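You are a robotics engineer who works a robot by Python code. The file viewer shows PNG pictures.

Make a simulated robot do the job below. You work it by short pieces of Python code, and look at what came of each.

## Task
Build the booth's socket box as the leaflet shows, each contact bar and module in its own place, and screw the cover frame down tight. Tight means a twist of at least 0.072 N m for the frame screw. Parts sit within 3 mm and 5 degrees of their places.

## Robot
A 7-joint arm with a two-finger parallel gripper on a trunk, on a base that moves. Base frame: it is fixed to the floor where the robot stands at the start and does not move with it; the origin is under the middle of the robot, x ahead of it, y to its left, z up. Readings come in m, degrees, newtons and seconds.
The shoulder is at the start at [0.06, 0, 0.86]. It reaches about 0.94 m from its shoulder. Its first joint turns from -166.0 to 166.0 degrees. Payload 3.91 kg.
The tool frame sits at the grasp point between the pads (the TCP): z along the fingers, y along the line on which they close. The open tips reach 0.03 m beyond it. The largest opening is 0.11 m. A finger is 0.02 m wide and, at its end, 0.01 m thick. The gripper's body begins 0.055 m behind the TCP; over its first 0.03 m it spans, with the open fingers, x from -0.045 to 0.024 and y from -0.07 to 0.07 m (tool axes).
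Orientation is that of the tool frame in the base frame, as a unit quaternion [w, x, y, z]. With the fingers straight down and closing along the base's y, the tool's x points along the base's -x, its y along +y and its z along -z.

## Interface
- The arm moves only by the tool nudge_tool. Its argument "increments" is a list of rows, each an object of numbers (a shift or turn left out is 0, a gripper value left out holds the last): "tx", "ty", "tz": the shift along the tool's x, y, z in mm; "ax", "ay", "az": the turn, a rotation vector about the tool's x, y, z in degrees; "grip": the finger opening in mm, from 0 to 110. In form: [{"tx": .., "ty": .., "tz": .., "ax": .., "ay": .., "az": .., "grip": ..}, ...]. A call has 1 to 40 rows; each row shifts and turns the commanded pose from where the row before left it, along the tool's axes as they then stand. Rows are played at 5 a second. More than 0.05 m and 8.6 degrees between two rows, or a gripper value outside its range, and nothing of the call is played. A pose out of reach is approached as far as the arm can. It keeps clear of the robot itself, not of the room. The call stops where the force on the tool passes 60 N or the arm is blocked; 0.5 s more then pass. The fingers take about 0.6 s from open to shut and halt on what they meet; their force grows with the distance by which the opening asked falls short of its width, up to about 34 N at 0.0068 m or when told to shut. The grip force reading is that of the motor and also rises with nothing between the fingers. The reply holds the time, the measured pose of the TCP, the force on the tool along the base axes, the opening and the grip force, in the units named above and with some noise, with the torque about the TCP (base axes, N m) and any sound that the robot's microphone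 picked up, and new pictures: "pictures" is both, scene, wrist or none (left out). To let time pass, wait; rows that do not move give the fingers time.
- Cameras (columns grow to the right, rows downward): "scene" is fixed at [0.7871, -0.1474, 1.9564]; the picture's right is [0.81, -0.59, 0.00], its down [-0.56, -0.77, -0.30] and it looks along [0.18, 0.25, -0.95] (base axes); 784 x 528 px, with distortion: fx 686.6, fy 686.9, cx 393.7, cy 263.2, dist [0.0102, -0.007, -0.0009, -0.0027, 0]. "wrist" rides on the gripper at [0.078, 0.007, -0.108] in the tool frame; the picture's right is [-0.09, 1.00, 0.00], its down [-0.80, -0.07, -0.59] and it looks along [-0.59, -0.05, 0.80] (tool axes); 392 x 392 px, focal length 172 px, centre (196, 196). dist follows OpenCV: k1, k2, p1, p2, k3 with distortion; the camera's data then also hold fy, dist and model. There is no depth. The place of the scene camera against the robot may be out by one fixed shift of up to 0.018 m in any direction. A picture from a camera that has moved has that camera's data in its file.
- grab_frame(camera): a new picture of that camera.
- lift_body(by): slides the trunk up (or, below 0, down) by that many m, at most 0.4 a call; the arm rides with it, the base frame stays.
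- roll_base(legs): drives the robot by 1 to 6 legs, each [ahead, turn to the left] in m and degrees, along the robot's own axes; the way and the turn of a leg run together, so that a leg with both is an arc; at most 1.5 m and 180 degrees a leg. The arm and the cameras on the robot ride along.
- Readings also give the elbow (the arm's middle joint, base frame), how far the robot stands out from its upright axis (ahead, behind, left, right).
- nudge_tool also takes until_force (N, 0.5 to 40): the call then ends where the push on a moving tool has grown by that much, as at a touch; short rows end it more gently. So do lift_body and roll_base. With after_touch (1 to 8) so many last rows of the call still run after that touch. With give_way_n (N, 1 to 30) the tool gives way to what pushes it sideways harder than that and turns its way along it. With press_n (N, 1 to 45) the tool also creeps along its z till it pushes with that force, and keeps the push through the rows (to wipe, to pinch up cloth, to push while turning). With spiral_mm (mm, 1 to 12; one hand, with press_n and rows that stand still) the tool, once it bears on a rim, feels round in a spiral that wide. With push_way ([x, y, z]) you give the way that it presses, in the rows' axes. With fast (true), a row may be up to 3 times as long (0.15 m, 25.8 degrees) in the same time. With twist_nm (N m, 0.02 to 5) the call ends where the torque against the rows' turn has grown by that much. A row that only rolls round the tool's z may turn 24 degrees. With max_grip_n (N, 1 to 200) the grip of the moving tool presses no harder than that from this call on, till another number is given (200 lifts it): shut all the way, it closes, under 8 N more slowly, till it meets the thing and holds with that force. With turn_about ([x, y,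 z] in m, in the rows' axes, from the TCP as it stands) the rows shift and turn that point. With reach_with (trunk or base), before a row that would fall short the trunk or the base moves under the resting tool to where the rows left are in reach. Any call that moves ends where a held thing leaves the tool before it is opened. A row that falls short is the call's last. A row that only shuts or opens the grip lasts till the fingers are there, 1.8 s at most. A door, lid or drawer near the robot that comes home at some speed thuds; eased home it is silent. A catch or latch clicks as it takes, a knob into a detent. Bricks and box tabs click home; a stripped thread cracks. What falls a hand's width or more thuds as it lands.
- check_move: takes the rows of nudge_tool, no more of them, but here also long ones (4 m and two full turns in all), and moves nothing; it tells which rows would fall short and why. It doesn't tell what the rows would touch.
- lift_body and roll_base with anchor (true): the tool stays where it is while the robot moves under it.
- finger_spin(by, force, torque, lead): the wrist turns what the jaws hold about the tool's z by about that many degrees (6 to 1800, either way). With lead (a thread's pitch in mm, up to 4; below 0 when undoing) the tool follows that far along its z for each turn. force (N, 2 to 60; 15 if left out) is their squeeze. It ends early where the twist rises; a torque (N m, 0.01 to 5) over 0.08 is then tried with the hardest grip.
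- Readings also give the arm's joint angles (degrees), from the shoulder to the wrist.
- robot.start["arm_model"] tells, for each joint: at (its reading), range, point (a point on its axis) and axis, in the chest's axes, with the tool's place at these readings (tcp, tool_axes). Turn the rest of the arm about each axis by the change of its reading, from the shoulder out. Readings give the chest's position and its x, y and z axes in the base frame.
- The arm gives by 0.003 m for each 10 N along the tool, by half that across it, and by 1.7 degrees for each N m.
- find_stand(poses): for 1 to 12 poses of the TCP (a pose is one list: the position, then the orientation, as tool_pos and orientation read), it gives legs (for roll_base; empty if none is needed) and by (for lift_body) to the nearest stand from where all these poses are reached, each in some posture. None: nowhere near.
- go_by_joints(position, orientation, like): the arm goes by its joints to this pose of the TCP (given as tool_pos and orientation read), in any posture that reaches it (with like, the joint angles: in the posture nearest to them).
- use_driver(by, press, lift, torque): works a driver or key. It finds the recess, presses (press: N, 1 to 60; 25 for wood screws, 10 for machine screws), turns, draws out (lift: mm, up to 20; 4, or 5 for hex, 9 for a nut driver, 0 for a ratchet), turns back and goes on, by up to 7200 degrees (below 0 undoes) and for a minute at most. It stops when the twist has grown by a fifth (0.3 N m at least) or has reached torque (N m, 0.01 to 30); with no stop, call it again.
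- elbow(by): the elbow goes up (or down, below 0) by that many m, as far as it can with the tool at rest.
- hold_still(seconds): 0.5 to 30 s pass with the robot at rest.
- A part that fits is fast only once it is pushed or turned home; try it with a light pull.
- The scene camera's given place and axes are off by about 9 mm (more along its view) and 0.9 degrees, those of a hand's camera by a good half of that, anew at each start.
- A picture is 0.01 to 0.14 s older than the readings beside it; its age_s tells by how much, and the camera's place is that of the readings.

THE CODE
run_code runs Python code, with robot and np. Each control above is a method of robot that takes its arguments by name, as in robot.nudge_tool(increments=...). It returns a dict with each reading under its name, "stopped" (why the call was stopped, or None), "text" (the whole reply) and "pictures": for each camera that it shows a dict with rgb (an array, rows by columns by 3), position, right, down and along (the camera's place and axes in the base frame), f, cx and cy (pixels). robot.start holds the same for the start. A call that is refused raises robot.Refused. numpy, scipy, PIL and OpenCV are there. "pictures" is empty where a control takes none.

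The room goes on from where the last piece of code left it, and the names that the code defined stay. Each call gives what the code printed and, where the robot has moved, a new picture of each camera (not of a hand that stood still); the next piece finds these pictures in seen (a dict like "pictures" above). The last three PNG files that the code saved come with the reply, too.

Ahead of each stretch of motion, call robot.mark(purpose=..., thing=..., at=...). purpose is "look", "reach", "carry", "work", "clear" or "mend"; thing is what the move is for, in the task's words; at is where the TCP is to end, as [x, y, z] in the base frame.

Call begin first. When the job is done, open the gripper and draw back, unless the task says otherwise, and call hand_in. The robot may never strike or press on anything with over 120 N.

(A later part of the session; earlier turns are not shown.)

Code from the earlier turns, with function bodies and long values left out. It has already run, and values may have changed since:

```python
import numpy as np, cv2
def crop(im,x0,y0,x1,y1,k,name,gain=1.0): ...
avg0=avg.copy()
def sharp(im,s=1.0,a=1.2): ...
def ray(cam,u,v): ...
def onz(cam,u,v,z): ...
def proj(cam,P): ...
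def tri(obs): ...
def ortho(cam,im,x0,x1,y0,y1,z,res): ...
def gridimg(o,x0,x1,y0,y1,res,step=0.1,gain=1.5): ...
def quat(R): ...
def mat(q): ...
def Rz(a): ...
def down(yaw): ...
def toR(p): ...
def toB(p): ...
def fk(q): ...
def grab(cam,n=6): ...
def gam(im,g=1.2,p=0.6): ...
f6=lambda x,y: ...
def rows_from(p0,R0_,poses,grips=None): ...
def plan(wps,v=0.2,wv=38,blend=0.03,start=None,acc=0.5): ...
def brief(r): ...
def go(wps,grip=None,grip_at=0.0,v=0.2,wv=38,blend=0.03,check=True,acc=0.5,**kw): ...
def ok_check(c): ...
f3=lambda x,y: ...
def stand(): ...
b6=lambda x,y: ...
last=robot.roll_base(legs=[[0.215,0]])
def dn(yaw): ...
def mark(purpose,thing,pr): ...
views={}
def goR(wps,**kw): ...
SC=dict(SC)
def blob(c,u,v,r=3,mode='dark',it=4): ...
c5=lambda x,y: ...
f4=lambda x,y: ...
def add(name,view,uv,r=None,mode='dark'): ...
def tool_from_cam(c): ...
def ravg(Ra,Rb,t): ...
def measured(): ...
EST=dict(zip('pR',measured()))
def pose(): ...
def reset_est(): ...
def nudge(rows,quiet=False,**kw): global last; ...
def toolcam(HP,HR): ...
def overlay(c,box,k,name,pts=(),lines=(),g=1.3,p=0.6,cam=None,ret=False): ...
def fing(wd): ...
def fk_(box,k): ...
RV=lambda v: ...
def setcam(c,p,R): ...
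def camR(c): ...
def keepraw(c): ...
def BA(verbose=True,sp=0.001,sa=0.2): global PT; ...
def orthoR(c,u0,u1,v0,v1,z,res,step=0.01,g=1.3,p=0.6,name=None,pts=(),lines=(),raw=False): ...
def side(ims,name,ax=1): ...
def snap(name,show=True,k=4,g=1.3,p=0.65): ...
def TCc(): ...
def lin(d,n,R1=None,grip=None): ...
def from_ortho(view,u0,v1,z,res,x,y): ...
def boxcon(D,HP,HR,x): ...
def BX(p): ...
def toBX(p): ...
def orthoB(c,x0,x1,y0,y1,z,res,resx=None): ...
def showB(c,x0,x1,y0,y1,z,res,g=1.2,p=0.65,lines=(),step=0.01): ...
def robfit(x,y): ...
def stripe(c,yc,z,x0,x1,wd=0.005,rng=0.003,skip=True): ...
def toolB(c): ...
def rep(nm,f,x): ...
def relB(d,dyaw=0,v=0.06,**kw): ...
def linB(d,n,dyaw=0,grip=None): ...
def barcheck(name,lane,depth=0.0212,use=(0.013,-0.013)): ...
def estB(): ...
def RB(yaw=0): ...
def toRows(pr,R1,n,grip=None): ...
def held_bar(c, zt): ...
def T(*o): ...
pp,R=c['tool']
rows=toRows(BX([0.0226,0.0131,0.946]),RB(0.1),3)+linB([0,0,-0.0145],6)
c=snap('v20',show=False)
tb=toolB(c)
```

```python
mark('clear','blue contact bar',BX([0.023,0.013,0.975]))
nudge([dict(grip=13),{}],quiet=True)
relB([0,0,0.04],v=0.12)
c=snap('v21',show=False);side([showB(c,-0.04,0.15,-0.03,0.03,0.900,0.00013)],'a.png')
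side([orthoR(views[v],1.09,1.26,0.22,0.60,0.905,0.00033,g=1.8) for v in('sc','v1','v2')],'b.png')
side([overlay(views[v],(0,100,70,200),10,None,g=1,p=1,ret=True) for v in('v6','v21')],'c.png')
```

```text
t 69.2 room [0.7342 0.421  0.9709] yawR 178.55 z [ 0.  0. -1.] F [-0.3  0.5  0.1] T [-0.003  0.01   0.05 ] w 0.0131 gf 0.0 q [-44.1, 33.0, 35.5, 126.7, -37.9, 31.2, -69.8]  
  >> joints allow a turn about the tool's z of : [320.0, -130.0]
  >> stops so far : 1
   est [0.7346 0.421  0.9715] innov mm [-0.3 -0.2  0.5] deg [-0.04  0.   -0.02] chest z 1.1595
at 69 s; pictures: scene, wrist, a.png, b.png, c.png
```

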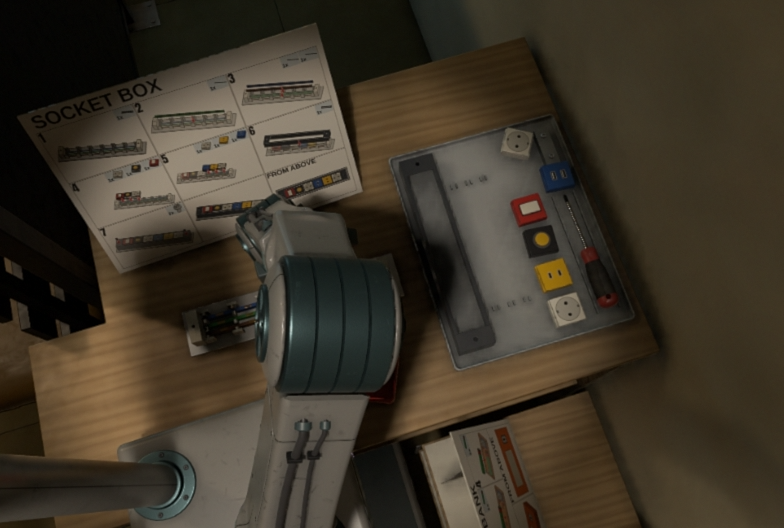

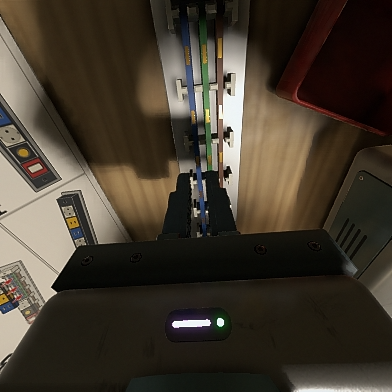

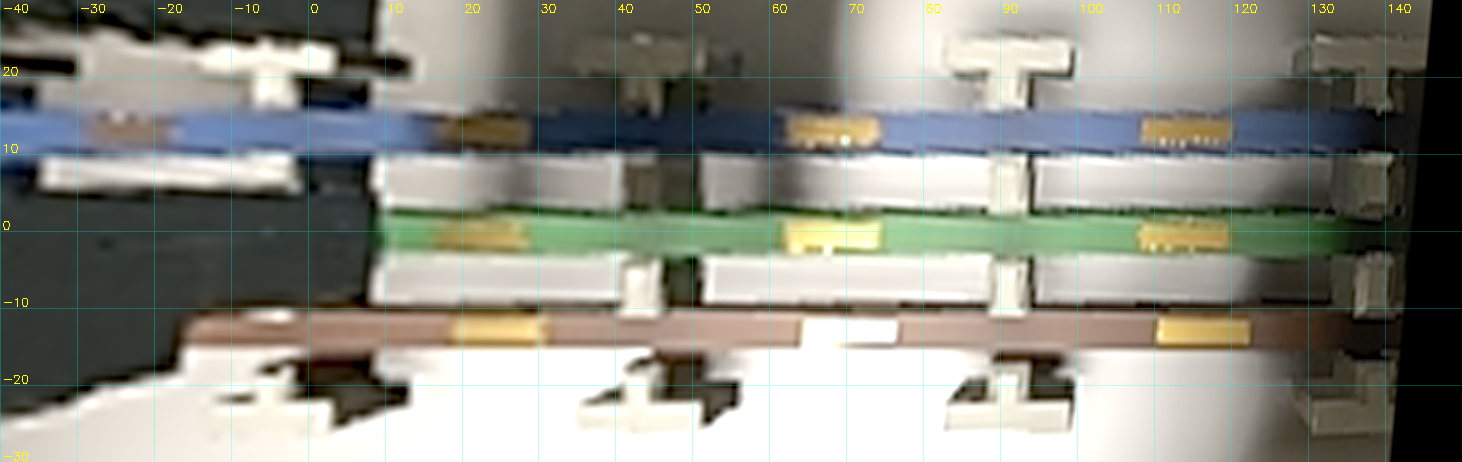

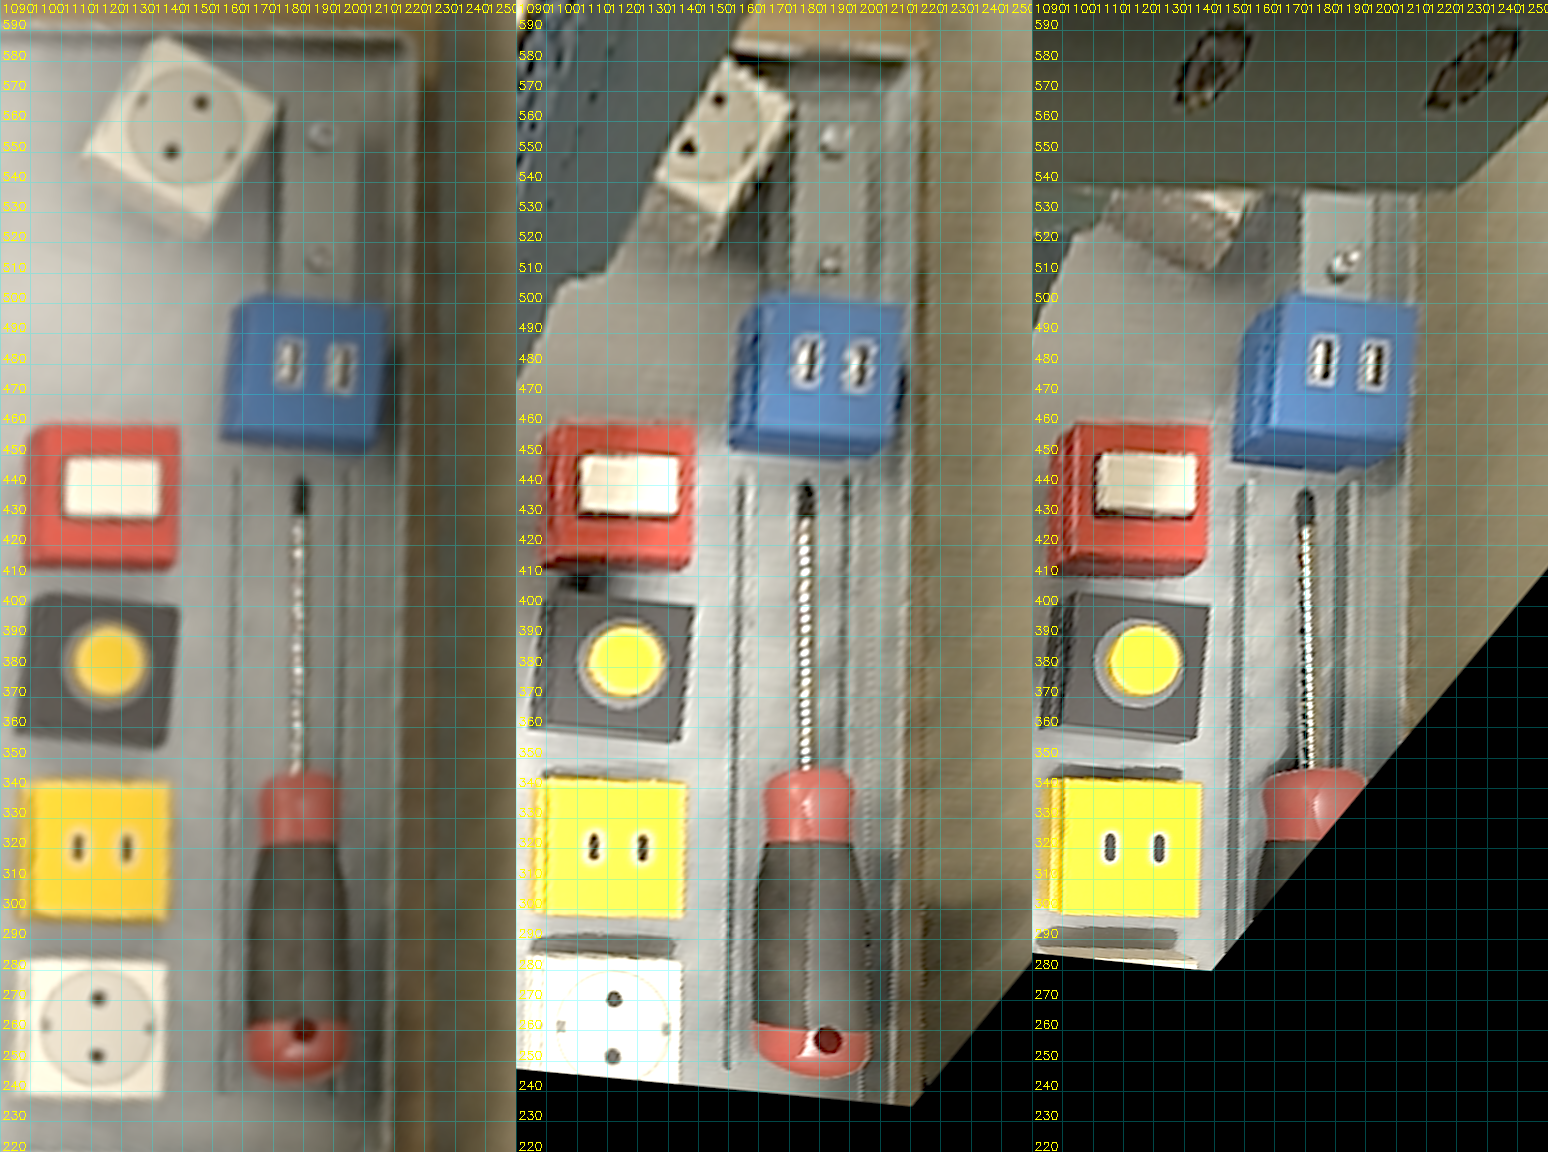

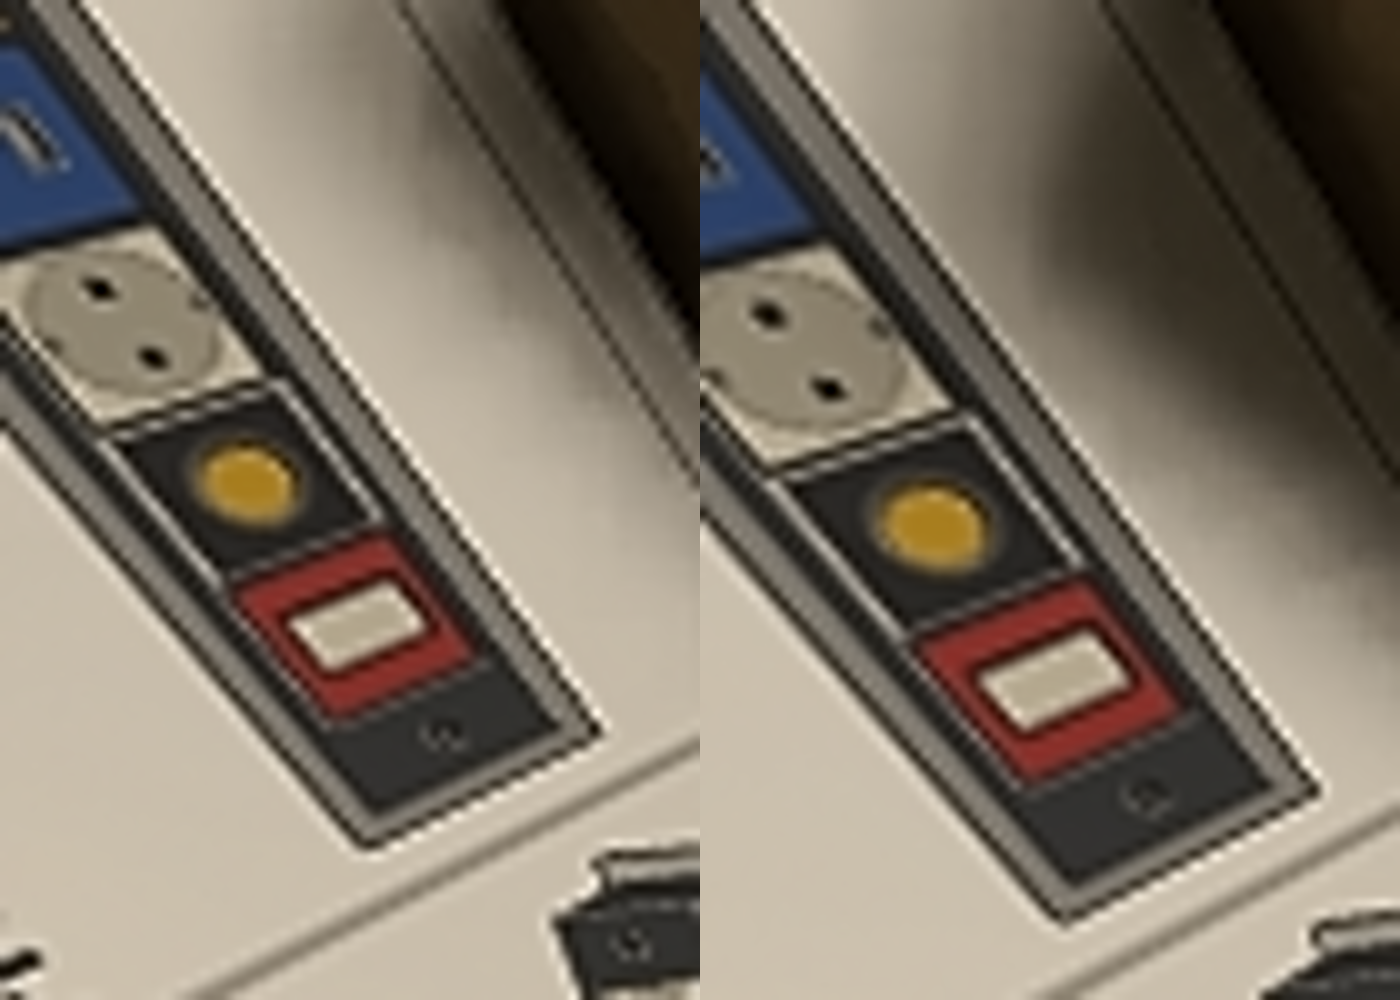

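```python
def sat(im,k=2.0):
    m=im.mean(2,keepdims=True);return np.clip(m+(im-m)*k,0,255)
wb=avg0/np.array([1,0.88,0.72])
crop(sat(sharp(wb),1.6),145,70,330,140,8,'a.png',1.6)
o=[]
for v in('v6','v21','v11'):
    im=views[v]['rgb'][235:335,0:60];im=np.rot90(im,-1);o.append(cv2.resize(sat(im/np.array([1,.95,.85]),1.6),None,fx=8,fy=8,interpolation=cv2.INTER_CUBIC).clip(0,255).astype(np.uint8))
side(o,'b.png',0)
crop(sat(np.rot90(views['w2']['rgb'][185:285,0:140],2).copy(),1.6),0,0,140,100,10,'c.png')
```

```text
at 69 s; pictures: a.png, b.png, c.png
```

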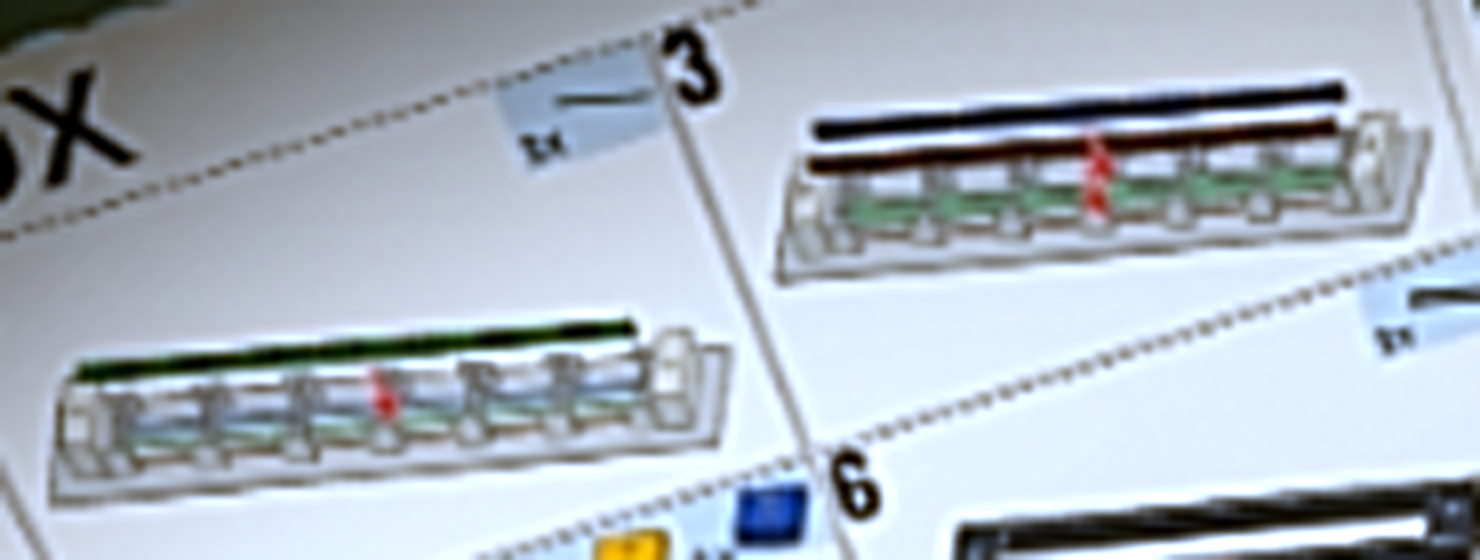

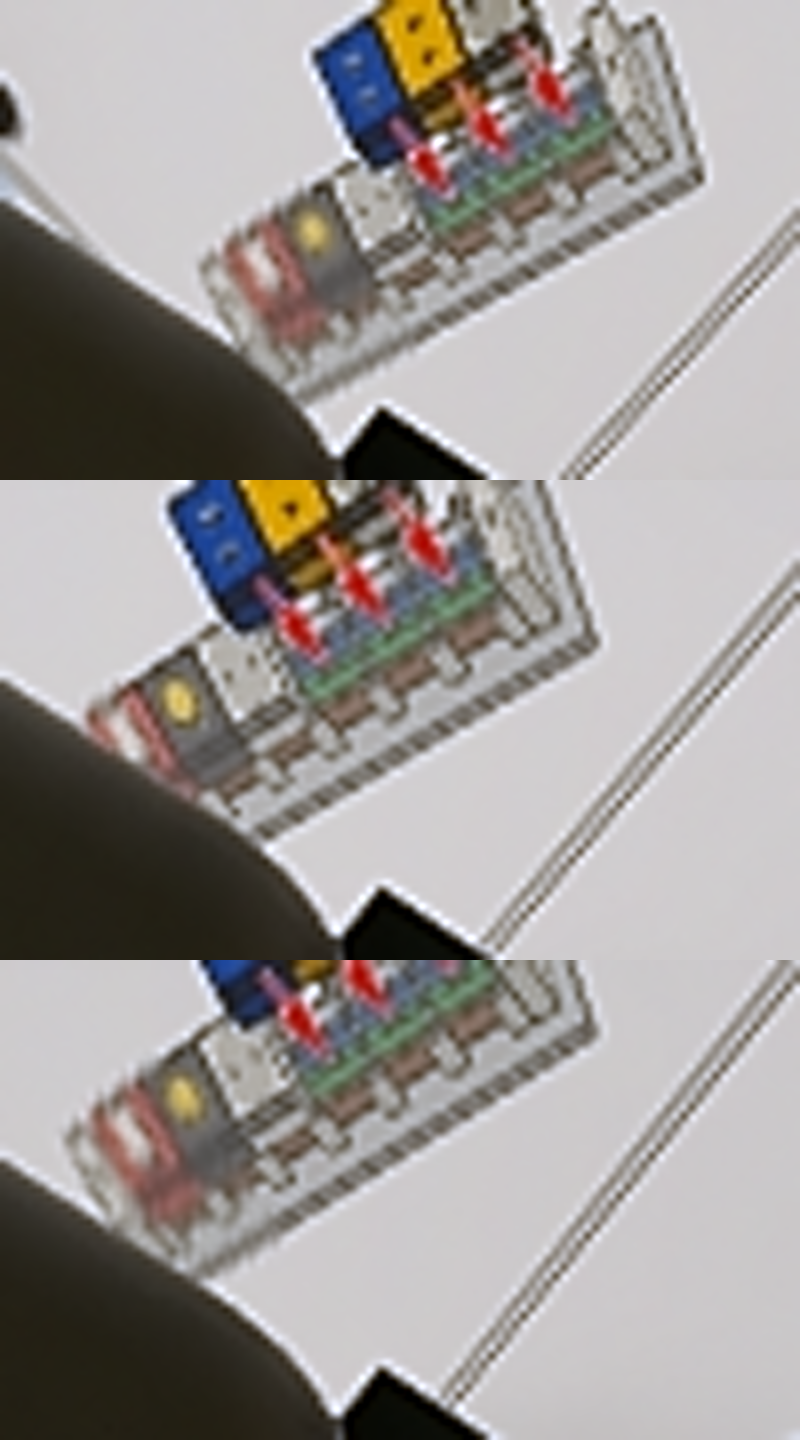

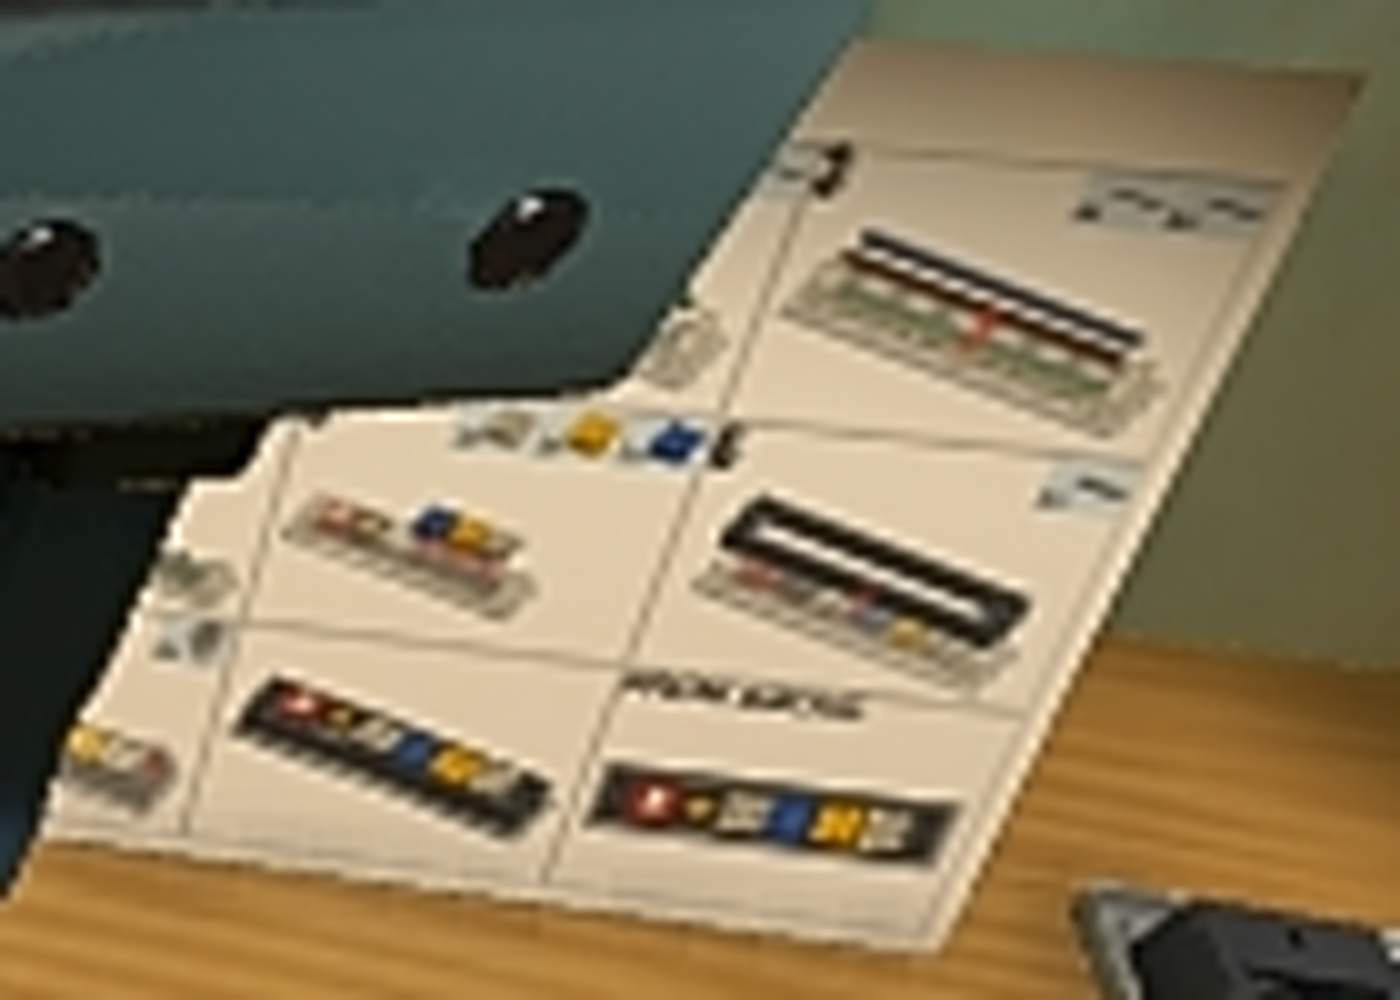

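```python
mark('reach','red switch module',[1.1257,0.4378,0.922])
goR([([0.80,0.425,0.995],dn(160)),([1.1257,0.4378,0.995],dn(88.3)),([1.1257,0.4378,0.95],dn(88.3))],v=0.2,blend=0.035,grip=60)
def sq(cx,cy,yaw,z,a=0.0225,b=0.0215): return [toB(np.array([cx,cy,z])+Rz(yaw)@np.array([sx*a,sy*b,0])) for sx,sy in((1,1),(1,-1),(-1,-1),(-1,1),(1,1))]
c=snap('v22',show=False)
overlay(c,(0,0,392,245),4,'a.png',lines=[sq(1.1257,0.4378,88.3,0.905),sq(1.1251,0.3804,84.5,0.905),sq(1.193,0.4787,83.3,0.905)],g=1.8)
```

```text
t 72.9 room [1.1257 0.4381 0.9484] yawR 88.21 z [-0.0012 -0.0016 -1.    ] F [-0.8  0.7 -0.2] T [0.006 0.013 0.01 ] w 0.06 gf 0.0 q [-30.0, 57.5, 15.4, 71.1, -16.2, 53.6, -39.9]  
  >> joints allow a turn about the tool's z of : [250.0, -150.0]
  >> stops so far : 1
   est [1.1255 0.4379 0.9497] innov mm [-0.8  0.4 -1.3] deg [-0.09  0.06 -0.1 ] chest z 1.1595
at 73 s; pictures: scene, wrist, a.png
```

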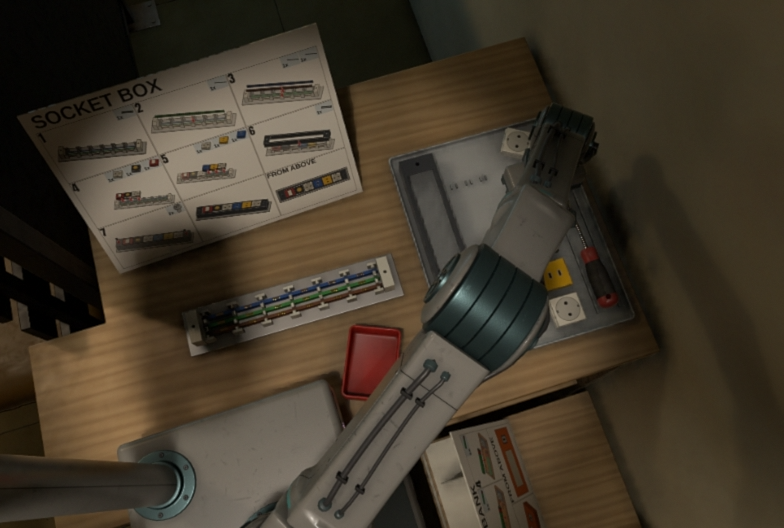

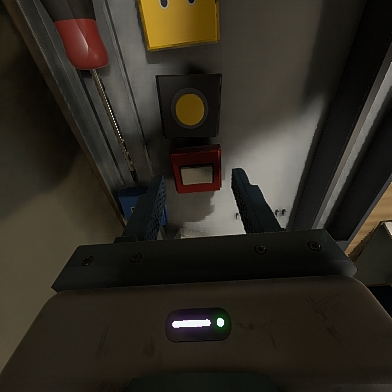

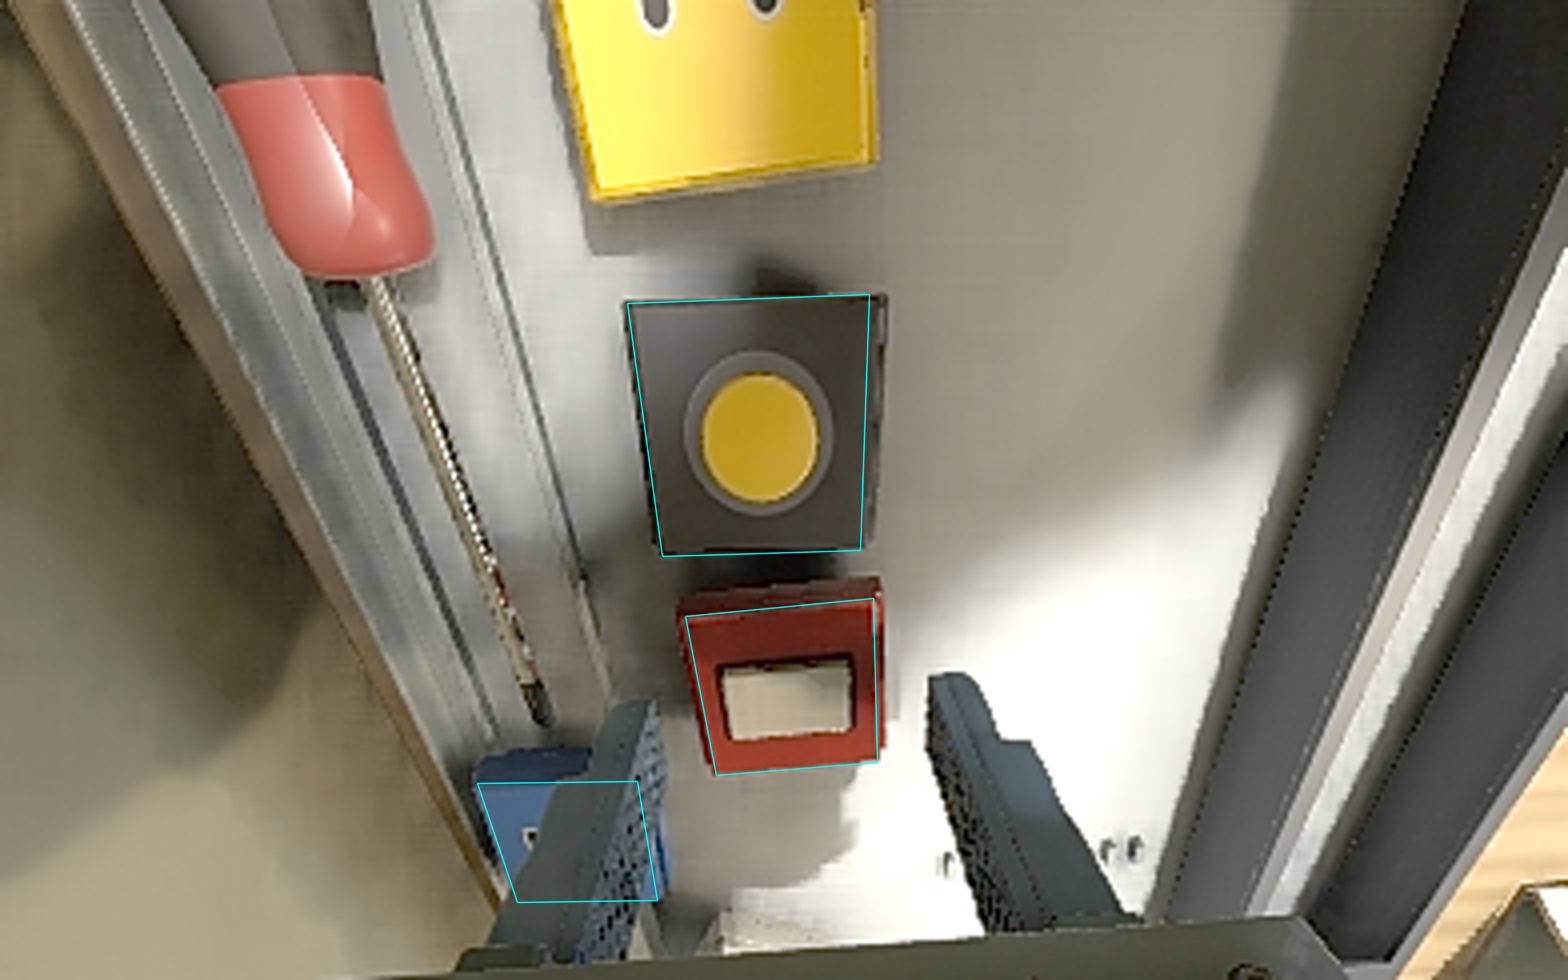

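```python
def grasp(pr,R,wmin=0.04,wmax=0.05,**kw):
    (p0,Ra),out=plan([(toB(pr),R)],v=0.06,acc=0.2)
    nudge(rows_from(p0,Ra,out)+[{},dict(grip=0)],**kw)
    assert wmin<last['gripper_width']<wmax
def held_mod(c,zt,res=0.0001):
    tc=TCc();xs=np.arange(-0.035,0.035,res);ys=np.arange(-0.03,0.03,res);X,Y=np.meshgrid(xs,ys)
    uv=proj(tc,np.stack([X,Y,np.full_like(X,zt)],-1)).astype(np.float32)
    o=gam(cv2.remap(c['rgb'].astype(np.float32),uv[...,0],uv[...,1],cv2.INTER_CUBIC),1.5).astype(np.uint8).copy()
    T=lambda x,y:(int(round((x+0.035)/res)),int(round((y+0.03)/res)))
    cv2.rectangle(o,T(-.0225,-.0215),T(.0225,.0215),(0,255,255),1);cv2.drawMarker(o,T(0,0),(255,0,255))
    return o
grasp([1.1257,0.4378,0.921],dn(88.3))
c=snap('v23',show=False);zg=c['tool'][0][2];print('zg',zg)
mark('carry','red switch module',BX([-0.115,0,zg+0.0165]))
goR([([1.1257,0.4378,1.0],dn(88.3)),(BX([-0.115,0,1.0]),RB(0.1)),(BX([-0.115,0,zg+0.042]),RB(0.1))],v=0.18,blend=0.03,acc=0.35)
c=snap('v24',show=False);tb=toolB(c);print(tb,estB())
side([held_mod(views[v],zg-0.905) for v in('v23','v24')],'b.png')
side([showB(c,-0.16,0.0,-0.035,0.035,z,0.00011,g=2) for z in (0.906,tb[0][2]-(zg-0.905))],'a.png',0)
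```

```text
t 75.0 room [1.127  0.4379 0.9201] yawR 88.21 z [-0.0012 -0.0016 -1.    ] F [-0.2 -0.5  0.7] T [0.019 0.006 0.01 ] w 0.0481 gf 34.0 q [-30.1, 60.2, 14.9, 70.8, -16.7, 51.2, -39.8]  
  >> mean force : [0.04, 0.17, -0.11]
  >> joints allow a turn about the tool's z of : [250.0, -150.0]
  >> stops so far : 1
   est [1.1258 0.4378 0.9208] innov mm [ 0.5  0.2 -1. ] deg [-0.09  0.1  -0.12] chest z 1.1595
zg 0.9200335677819925
t 79.7 room [0.5957 0.4109 0.9608] yawR 178.66 z [-0.0023  0.0017 -1.    ] F [ 0.  -0.4 -1.2] T [ 0.    0.   -0.01] w 0.0481 gf 34.7 q [-65.7, 32.0, 33.3, 131.2, -39.9, 26.8, -47.1]  
  >> joints allow a turn about the tool's z of : [200.0, -150.0]
  >> stops so far : 1
   est [0.5967 0.411  0.9619] innov mm [-1.  -1.3 -0.7] deg [0.04 0.08 0.02] chest z 1.16
(array([-0.1159, -0.0014,  0.9613]), np.float64(0.12144507072381001), array([-0.0014,  0.0007, -1.    ])) (array([-0.1152, -0.0003,  0.9619]), np.float64(0.1042841882824009))
at 80 s; pictures: scene, wrist, b.png, a.png
```

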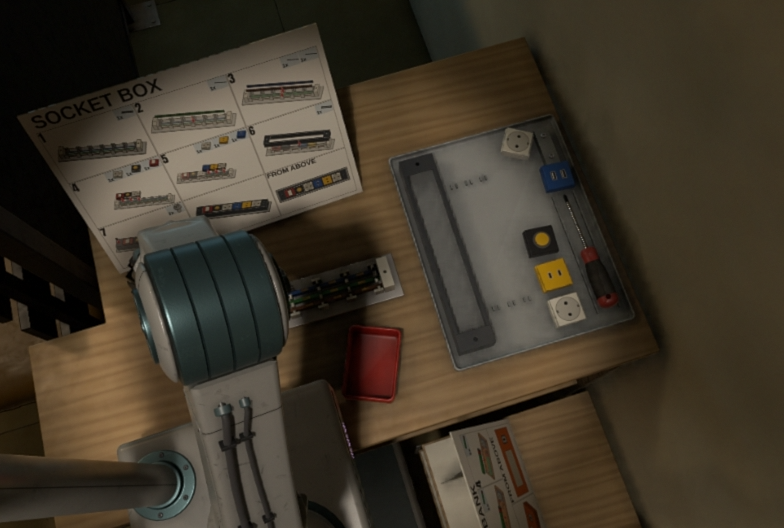

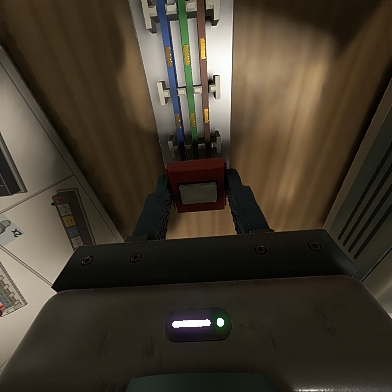

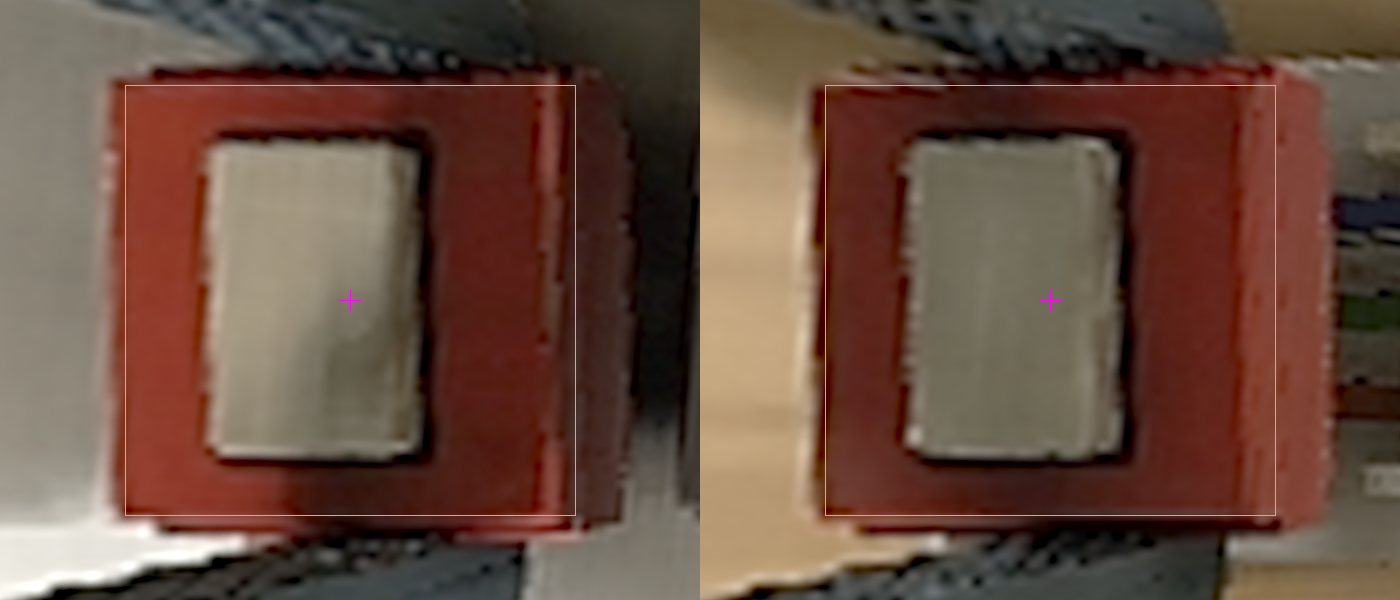

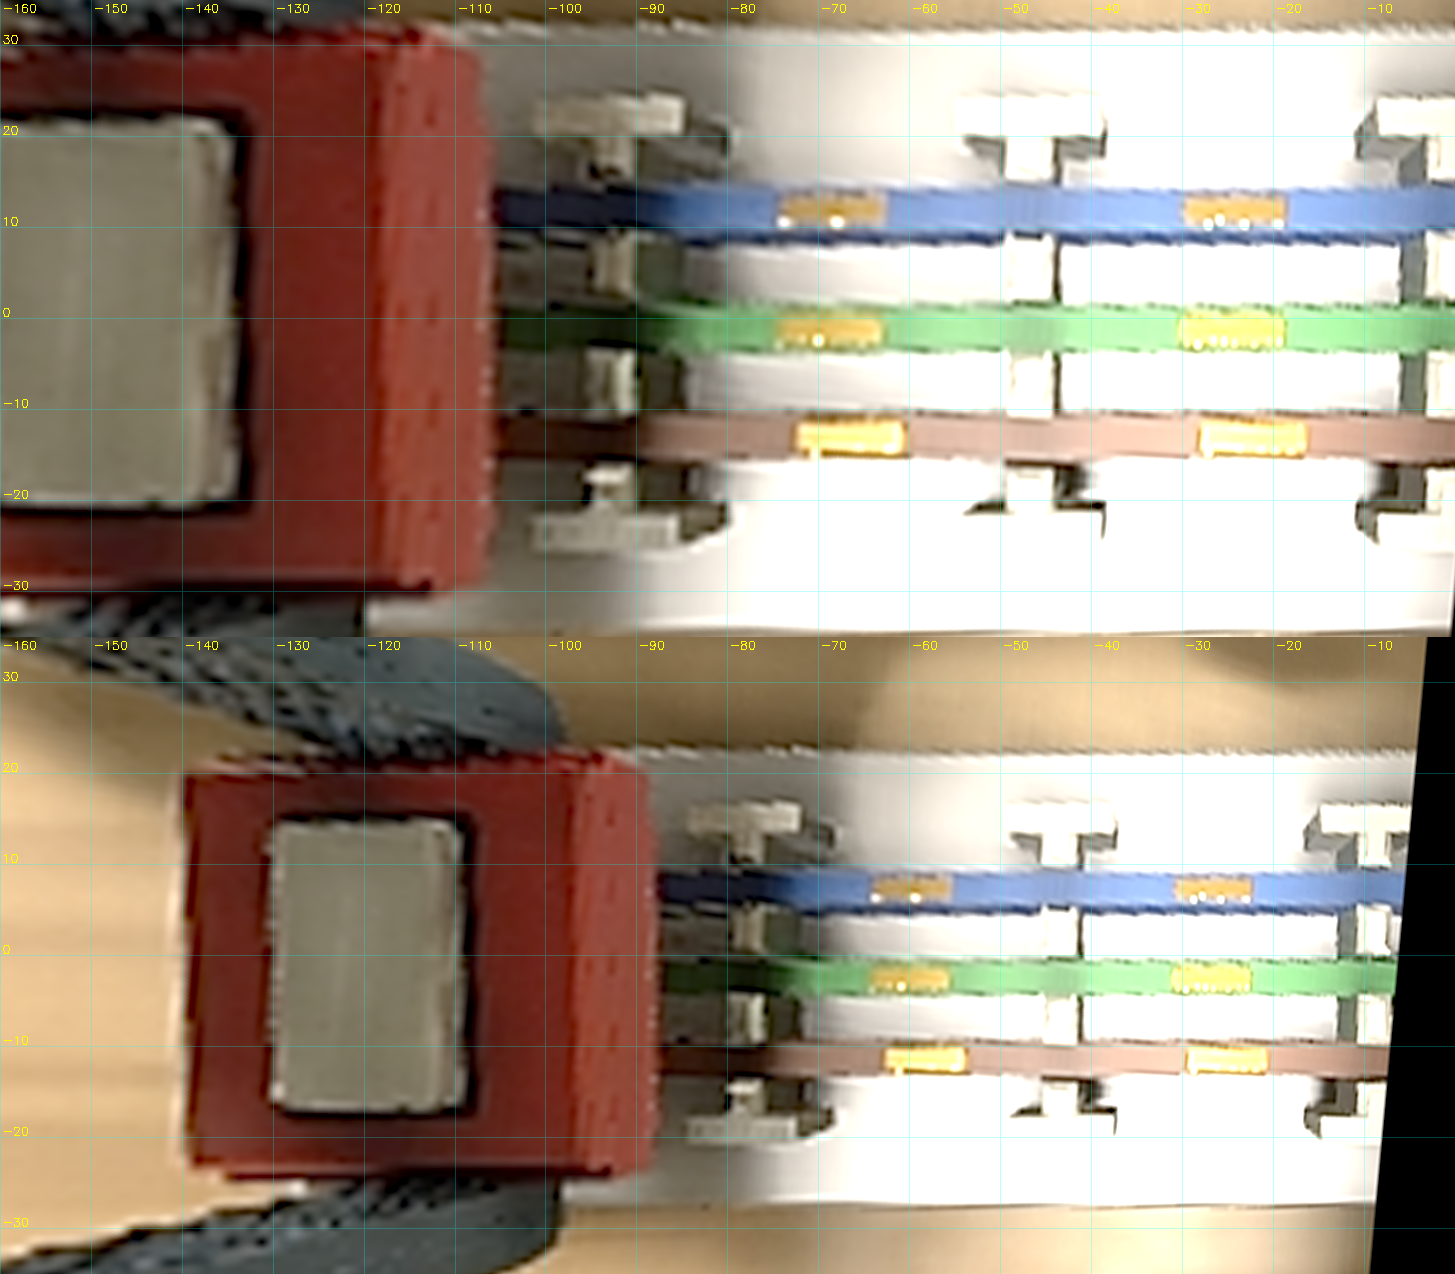

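```python
rows=toRows(BX([-0.114,-0.0002,zg+0.028]),RB(0.1),3)+linB([0,0,-0.016],8)
nudge(rows,until_force=6)
c=snap('v25',show=False);tb=toolB(c);print(tb,tb[0][2]-zg)
side([showB(c,-0.16,0.0,-0.035,0.035,z,0.00011,g=2) for z in (0.906,tb[0][2]-(zg-0.906))],'a.png',0)
```

```text
t 82.3 room [0.5987 0.4101 0.9369] yawR 178.66 z [-0.0003  0.002  -1.    ] F [-0.1 -0.1  0.2] T [ 0.003 -0.01   0.02 ] w 0.0481 gf 33.6 q [-69.1, 34.9, 29.0, 131.2, -43.8, 23.5, -43.7] STOP stopped in row 11: the force on the tool changed by as much as was asked; the commanded pose now lies on the row's line, as far along as the tool got
  >> joints allow a turn about the tool's z of : [200.0, -150.0]
  >> stops so far : 1
  >> stopped in row 11 : the force on the tool changed by as much as was asked; the commanded pose now lies on the row's line, as far along as the tool got
   est [0.598  0.41   0.9373] innov mm [ 0.1 -1.1  5.2] deg [ 0.09 -0.03 -0.02] chest z 1.1599
(array([-0.1138, -0.0013,  0.9373]), np.float64(0.07885291114110057), array([ 0.0004,  0.0016, -1.    ])) 0.01722516817427555
at 82 s; pictures: scene, wrist, a.png
```

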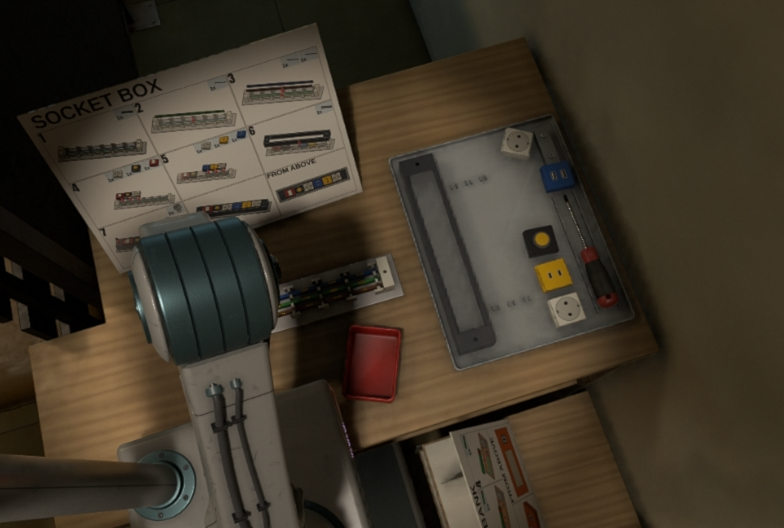

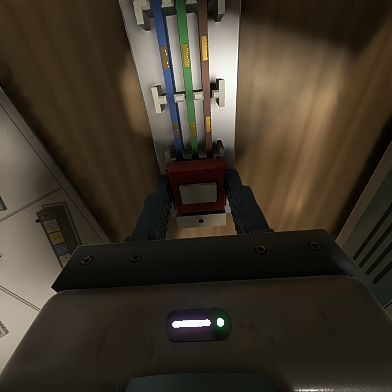

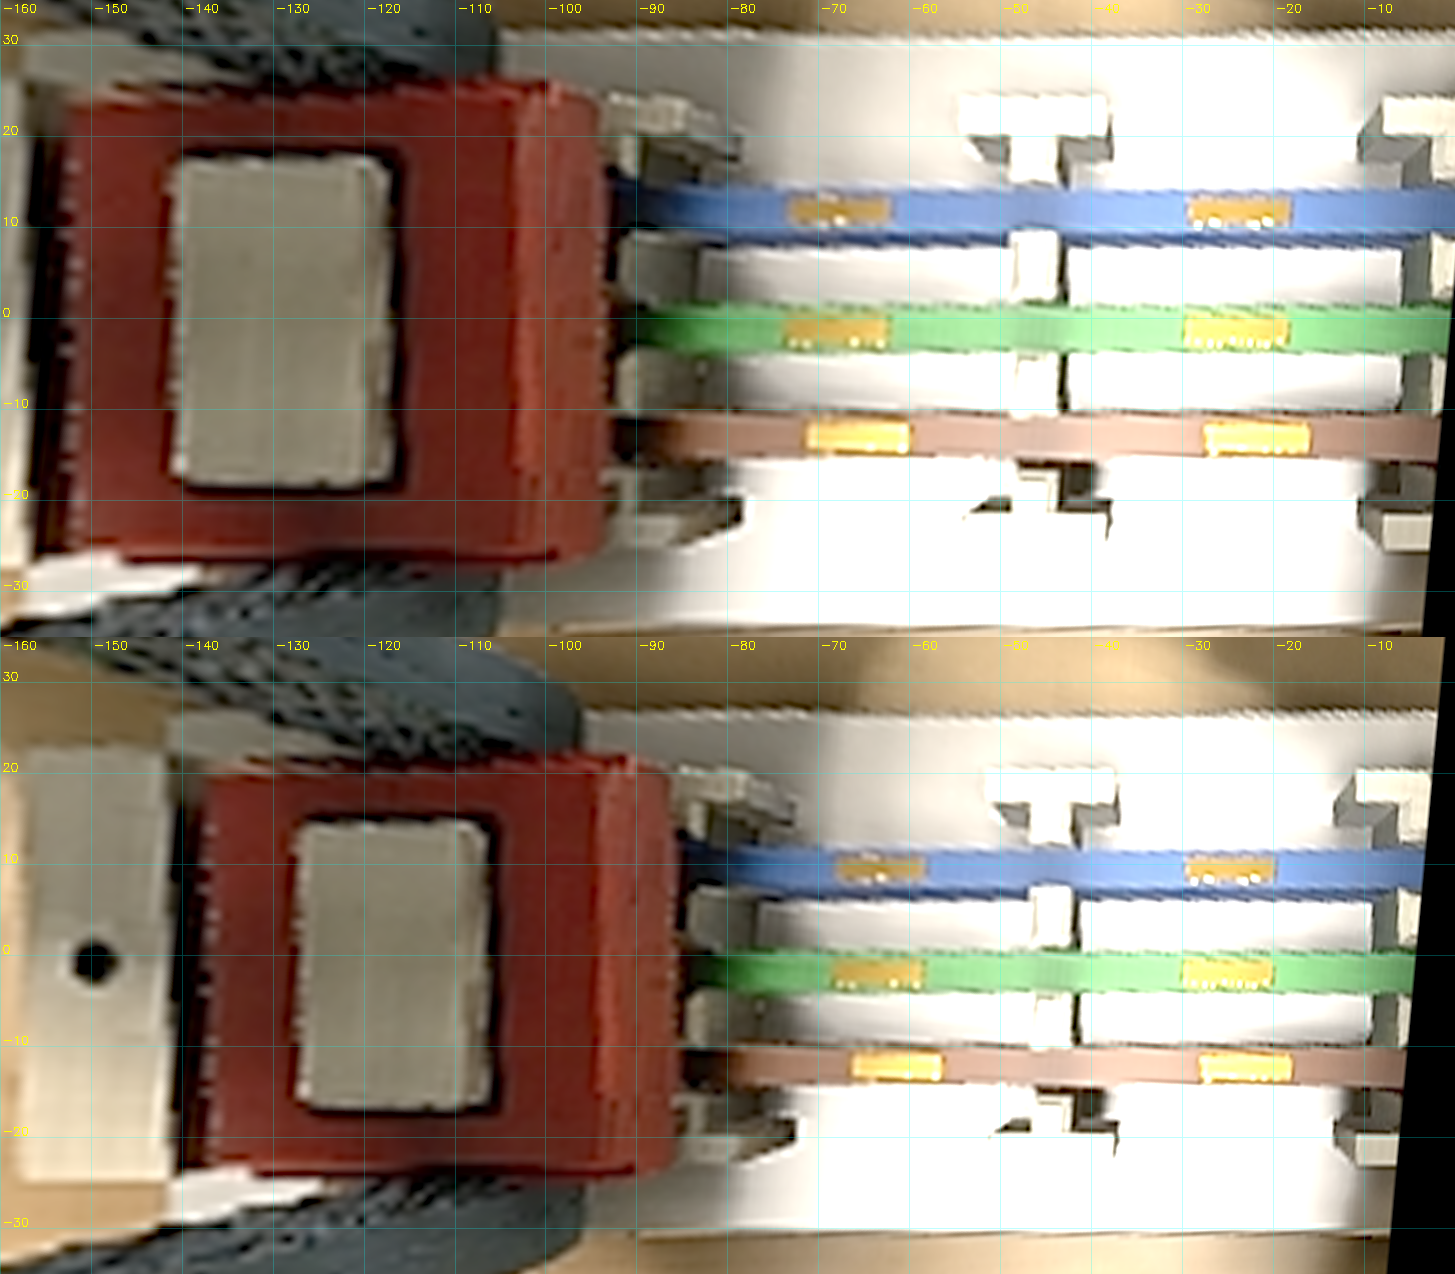

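```python
mark('work','red switch module',BX([-0.114,-0.001,0.937]))
keep=dict(EST)
nudge(linB([0,0,-0.006],3)+[{},{}])
nudge(linB([0,0,0.008],2)+[{},{}])
reset_est()
```

```text
t 83.4 room [0.5988 0.41   0.9369] yawR 178.66 z [ 0.002   0.0003 -1.    ] F [ 2.3  1.3 17. ] T [-0.162 -0.084 -0.03 ] w 0.0481 gf 33.7 q [-69.3, 35.0, 28.9, 131.1, -43.9, 23.7, -43.5]  
  >> mean force : [1.74, 1.36, 16.31]
  >> joints allow a turn about the tool's z of : [210.0, -150.0]
  >> stops so far : 1
   est [0.5981 0.4099 0.9372] innov mm [ 0.1 -0.1  5.9] deg [-0.06 -0.11 -0.04] chest z 1.1601
t 84.3 room [0.599  0.4104 0.9395] yawR 178.55 z [-0.0003  0.002  -1.    ] F [ 0.6  0.9 -0.5] T [ 0.041 -0.029 -0.05 ] w 0.0481 gf 33.9 q [-68.8, 34.5, 29.3, 131.3, -43.6, 23.6, -43.8]  
  >> mean force : [0.44, 0.65, -0.12]
  >> joints allow a turn about the tool's z of : [200.0, -150.0]
  >> stops so far : 1
   est [0.5982 0.4105 0.9399] innov mm [ 0.   0.6 -5.3] deg [0.06 0.2  0.02] chest z 1.1599
at 84 s; pictures: scene, wrist
```

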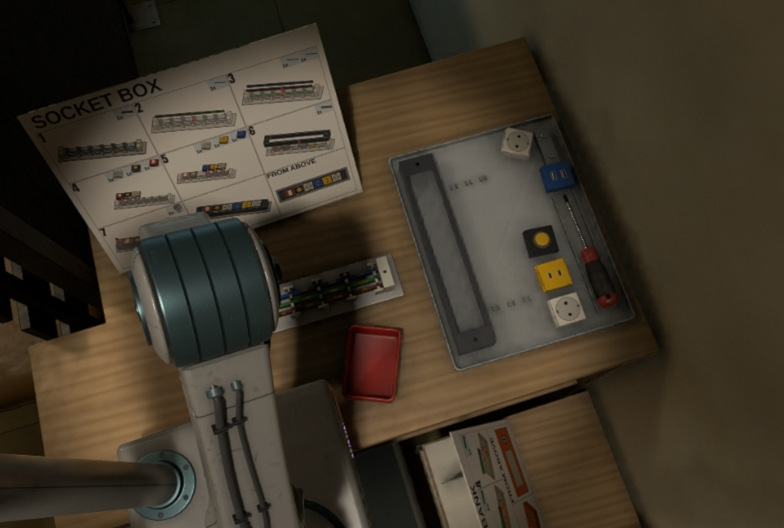

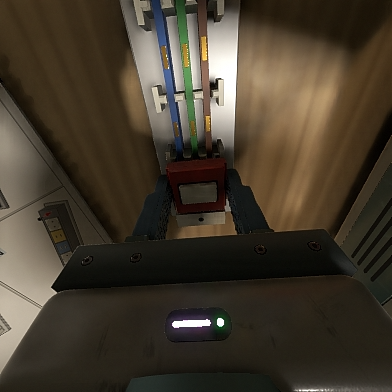

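```python
mark('carry','red switch module',BX([-0.114,-0.001,0.9372]))
nudge(toRows(BX([-0.114,-0.001,0.9372]),RB(0.1),1)+[dict(grip=59),{}],quiet=True)
def leave_to(tp,R,thing,via=None,zs=0.995,grip=None,zh=0.95):
    p_=toR(pose()[0]);R_=pose()[1]
    mark('reach',thing,[tp[0],tp[1],0.921])
    goR([([p_[0],p_[1],zs],R_),([tp[0],tp[1],zs],R),([tp[0],tp[1],zh],R)],v=0.2,blend=0.03,grip=grip,grip_at=0.3,acc=0.35)
leave_to([1.1251,0.3808],dn(84.5),'black module')
c=snap('v26',show=False)
def sq(cx,cy,yaw,z,a=0.0215,b=0.0215): return [toB(np.array([cx,cy,z])+Rz(yaw)@np.array([sx*a,sy*b,0])) for sx,sy in((1,1),(1,-1),(-1,-1),(-1,1),(1,1))]
overlay(c,(0,0,392,245),4,'a.png',lines=[sq(1.1237,0.3203,88.6,0.906),sq(1.1251,0.3808,84.5,0.906),sq(1.193,0.4787,83.3,0.906)],g=1.8)
def scn():
    c=dict(SC);c['rgb']=grab('scene',10)['rgb'];return c
S=scn();side([showB(S,-0.18,0.18,-0.045,0.045,0.9235,0.00025,g=2,step=0.023)],'b.png')
```

```text
t 89.4 room [1.1253 0.3836 0.95  ] yawR 84.74 z [ 0.0006 -0.0056 -1.    ] F [-0.1 -0.4  0.6] T [-0.013  0.006  0.03 ] w 0.0589 gf 0.0 q [-25.5, 52.8, 14.5, 80.8, -15.7, 48.6, -39.8]  
  >> joints allow a turn about the tool's z of : [260.0, -160.0]
  >> stops so far : 1
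   est [1.1251 0.3815 0.9501] innov mm [0.1 2.1 0.3] deg [-0.38  0.01  0.27] chest z 1.16
at 89 s; pictures: scene, wrist, a.png, b.png
```

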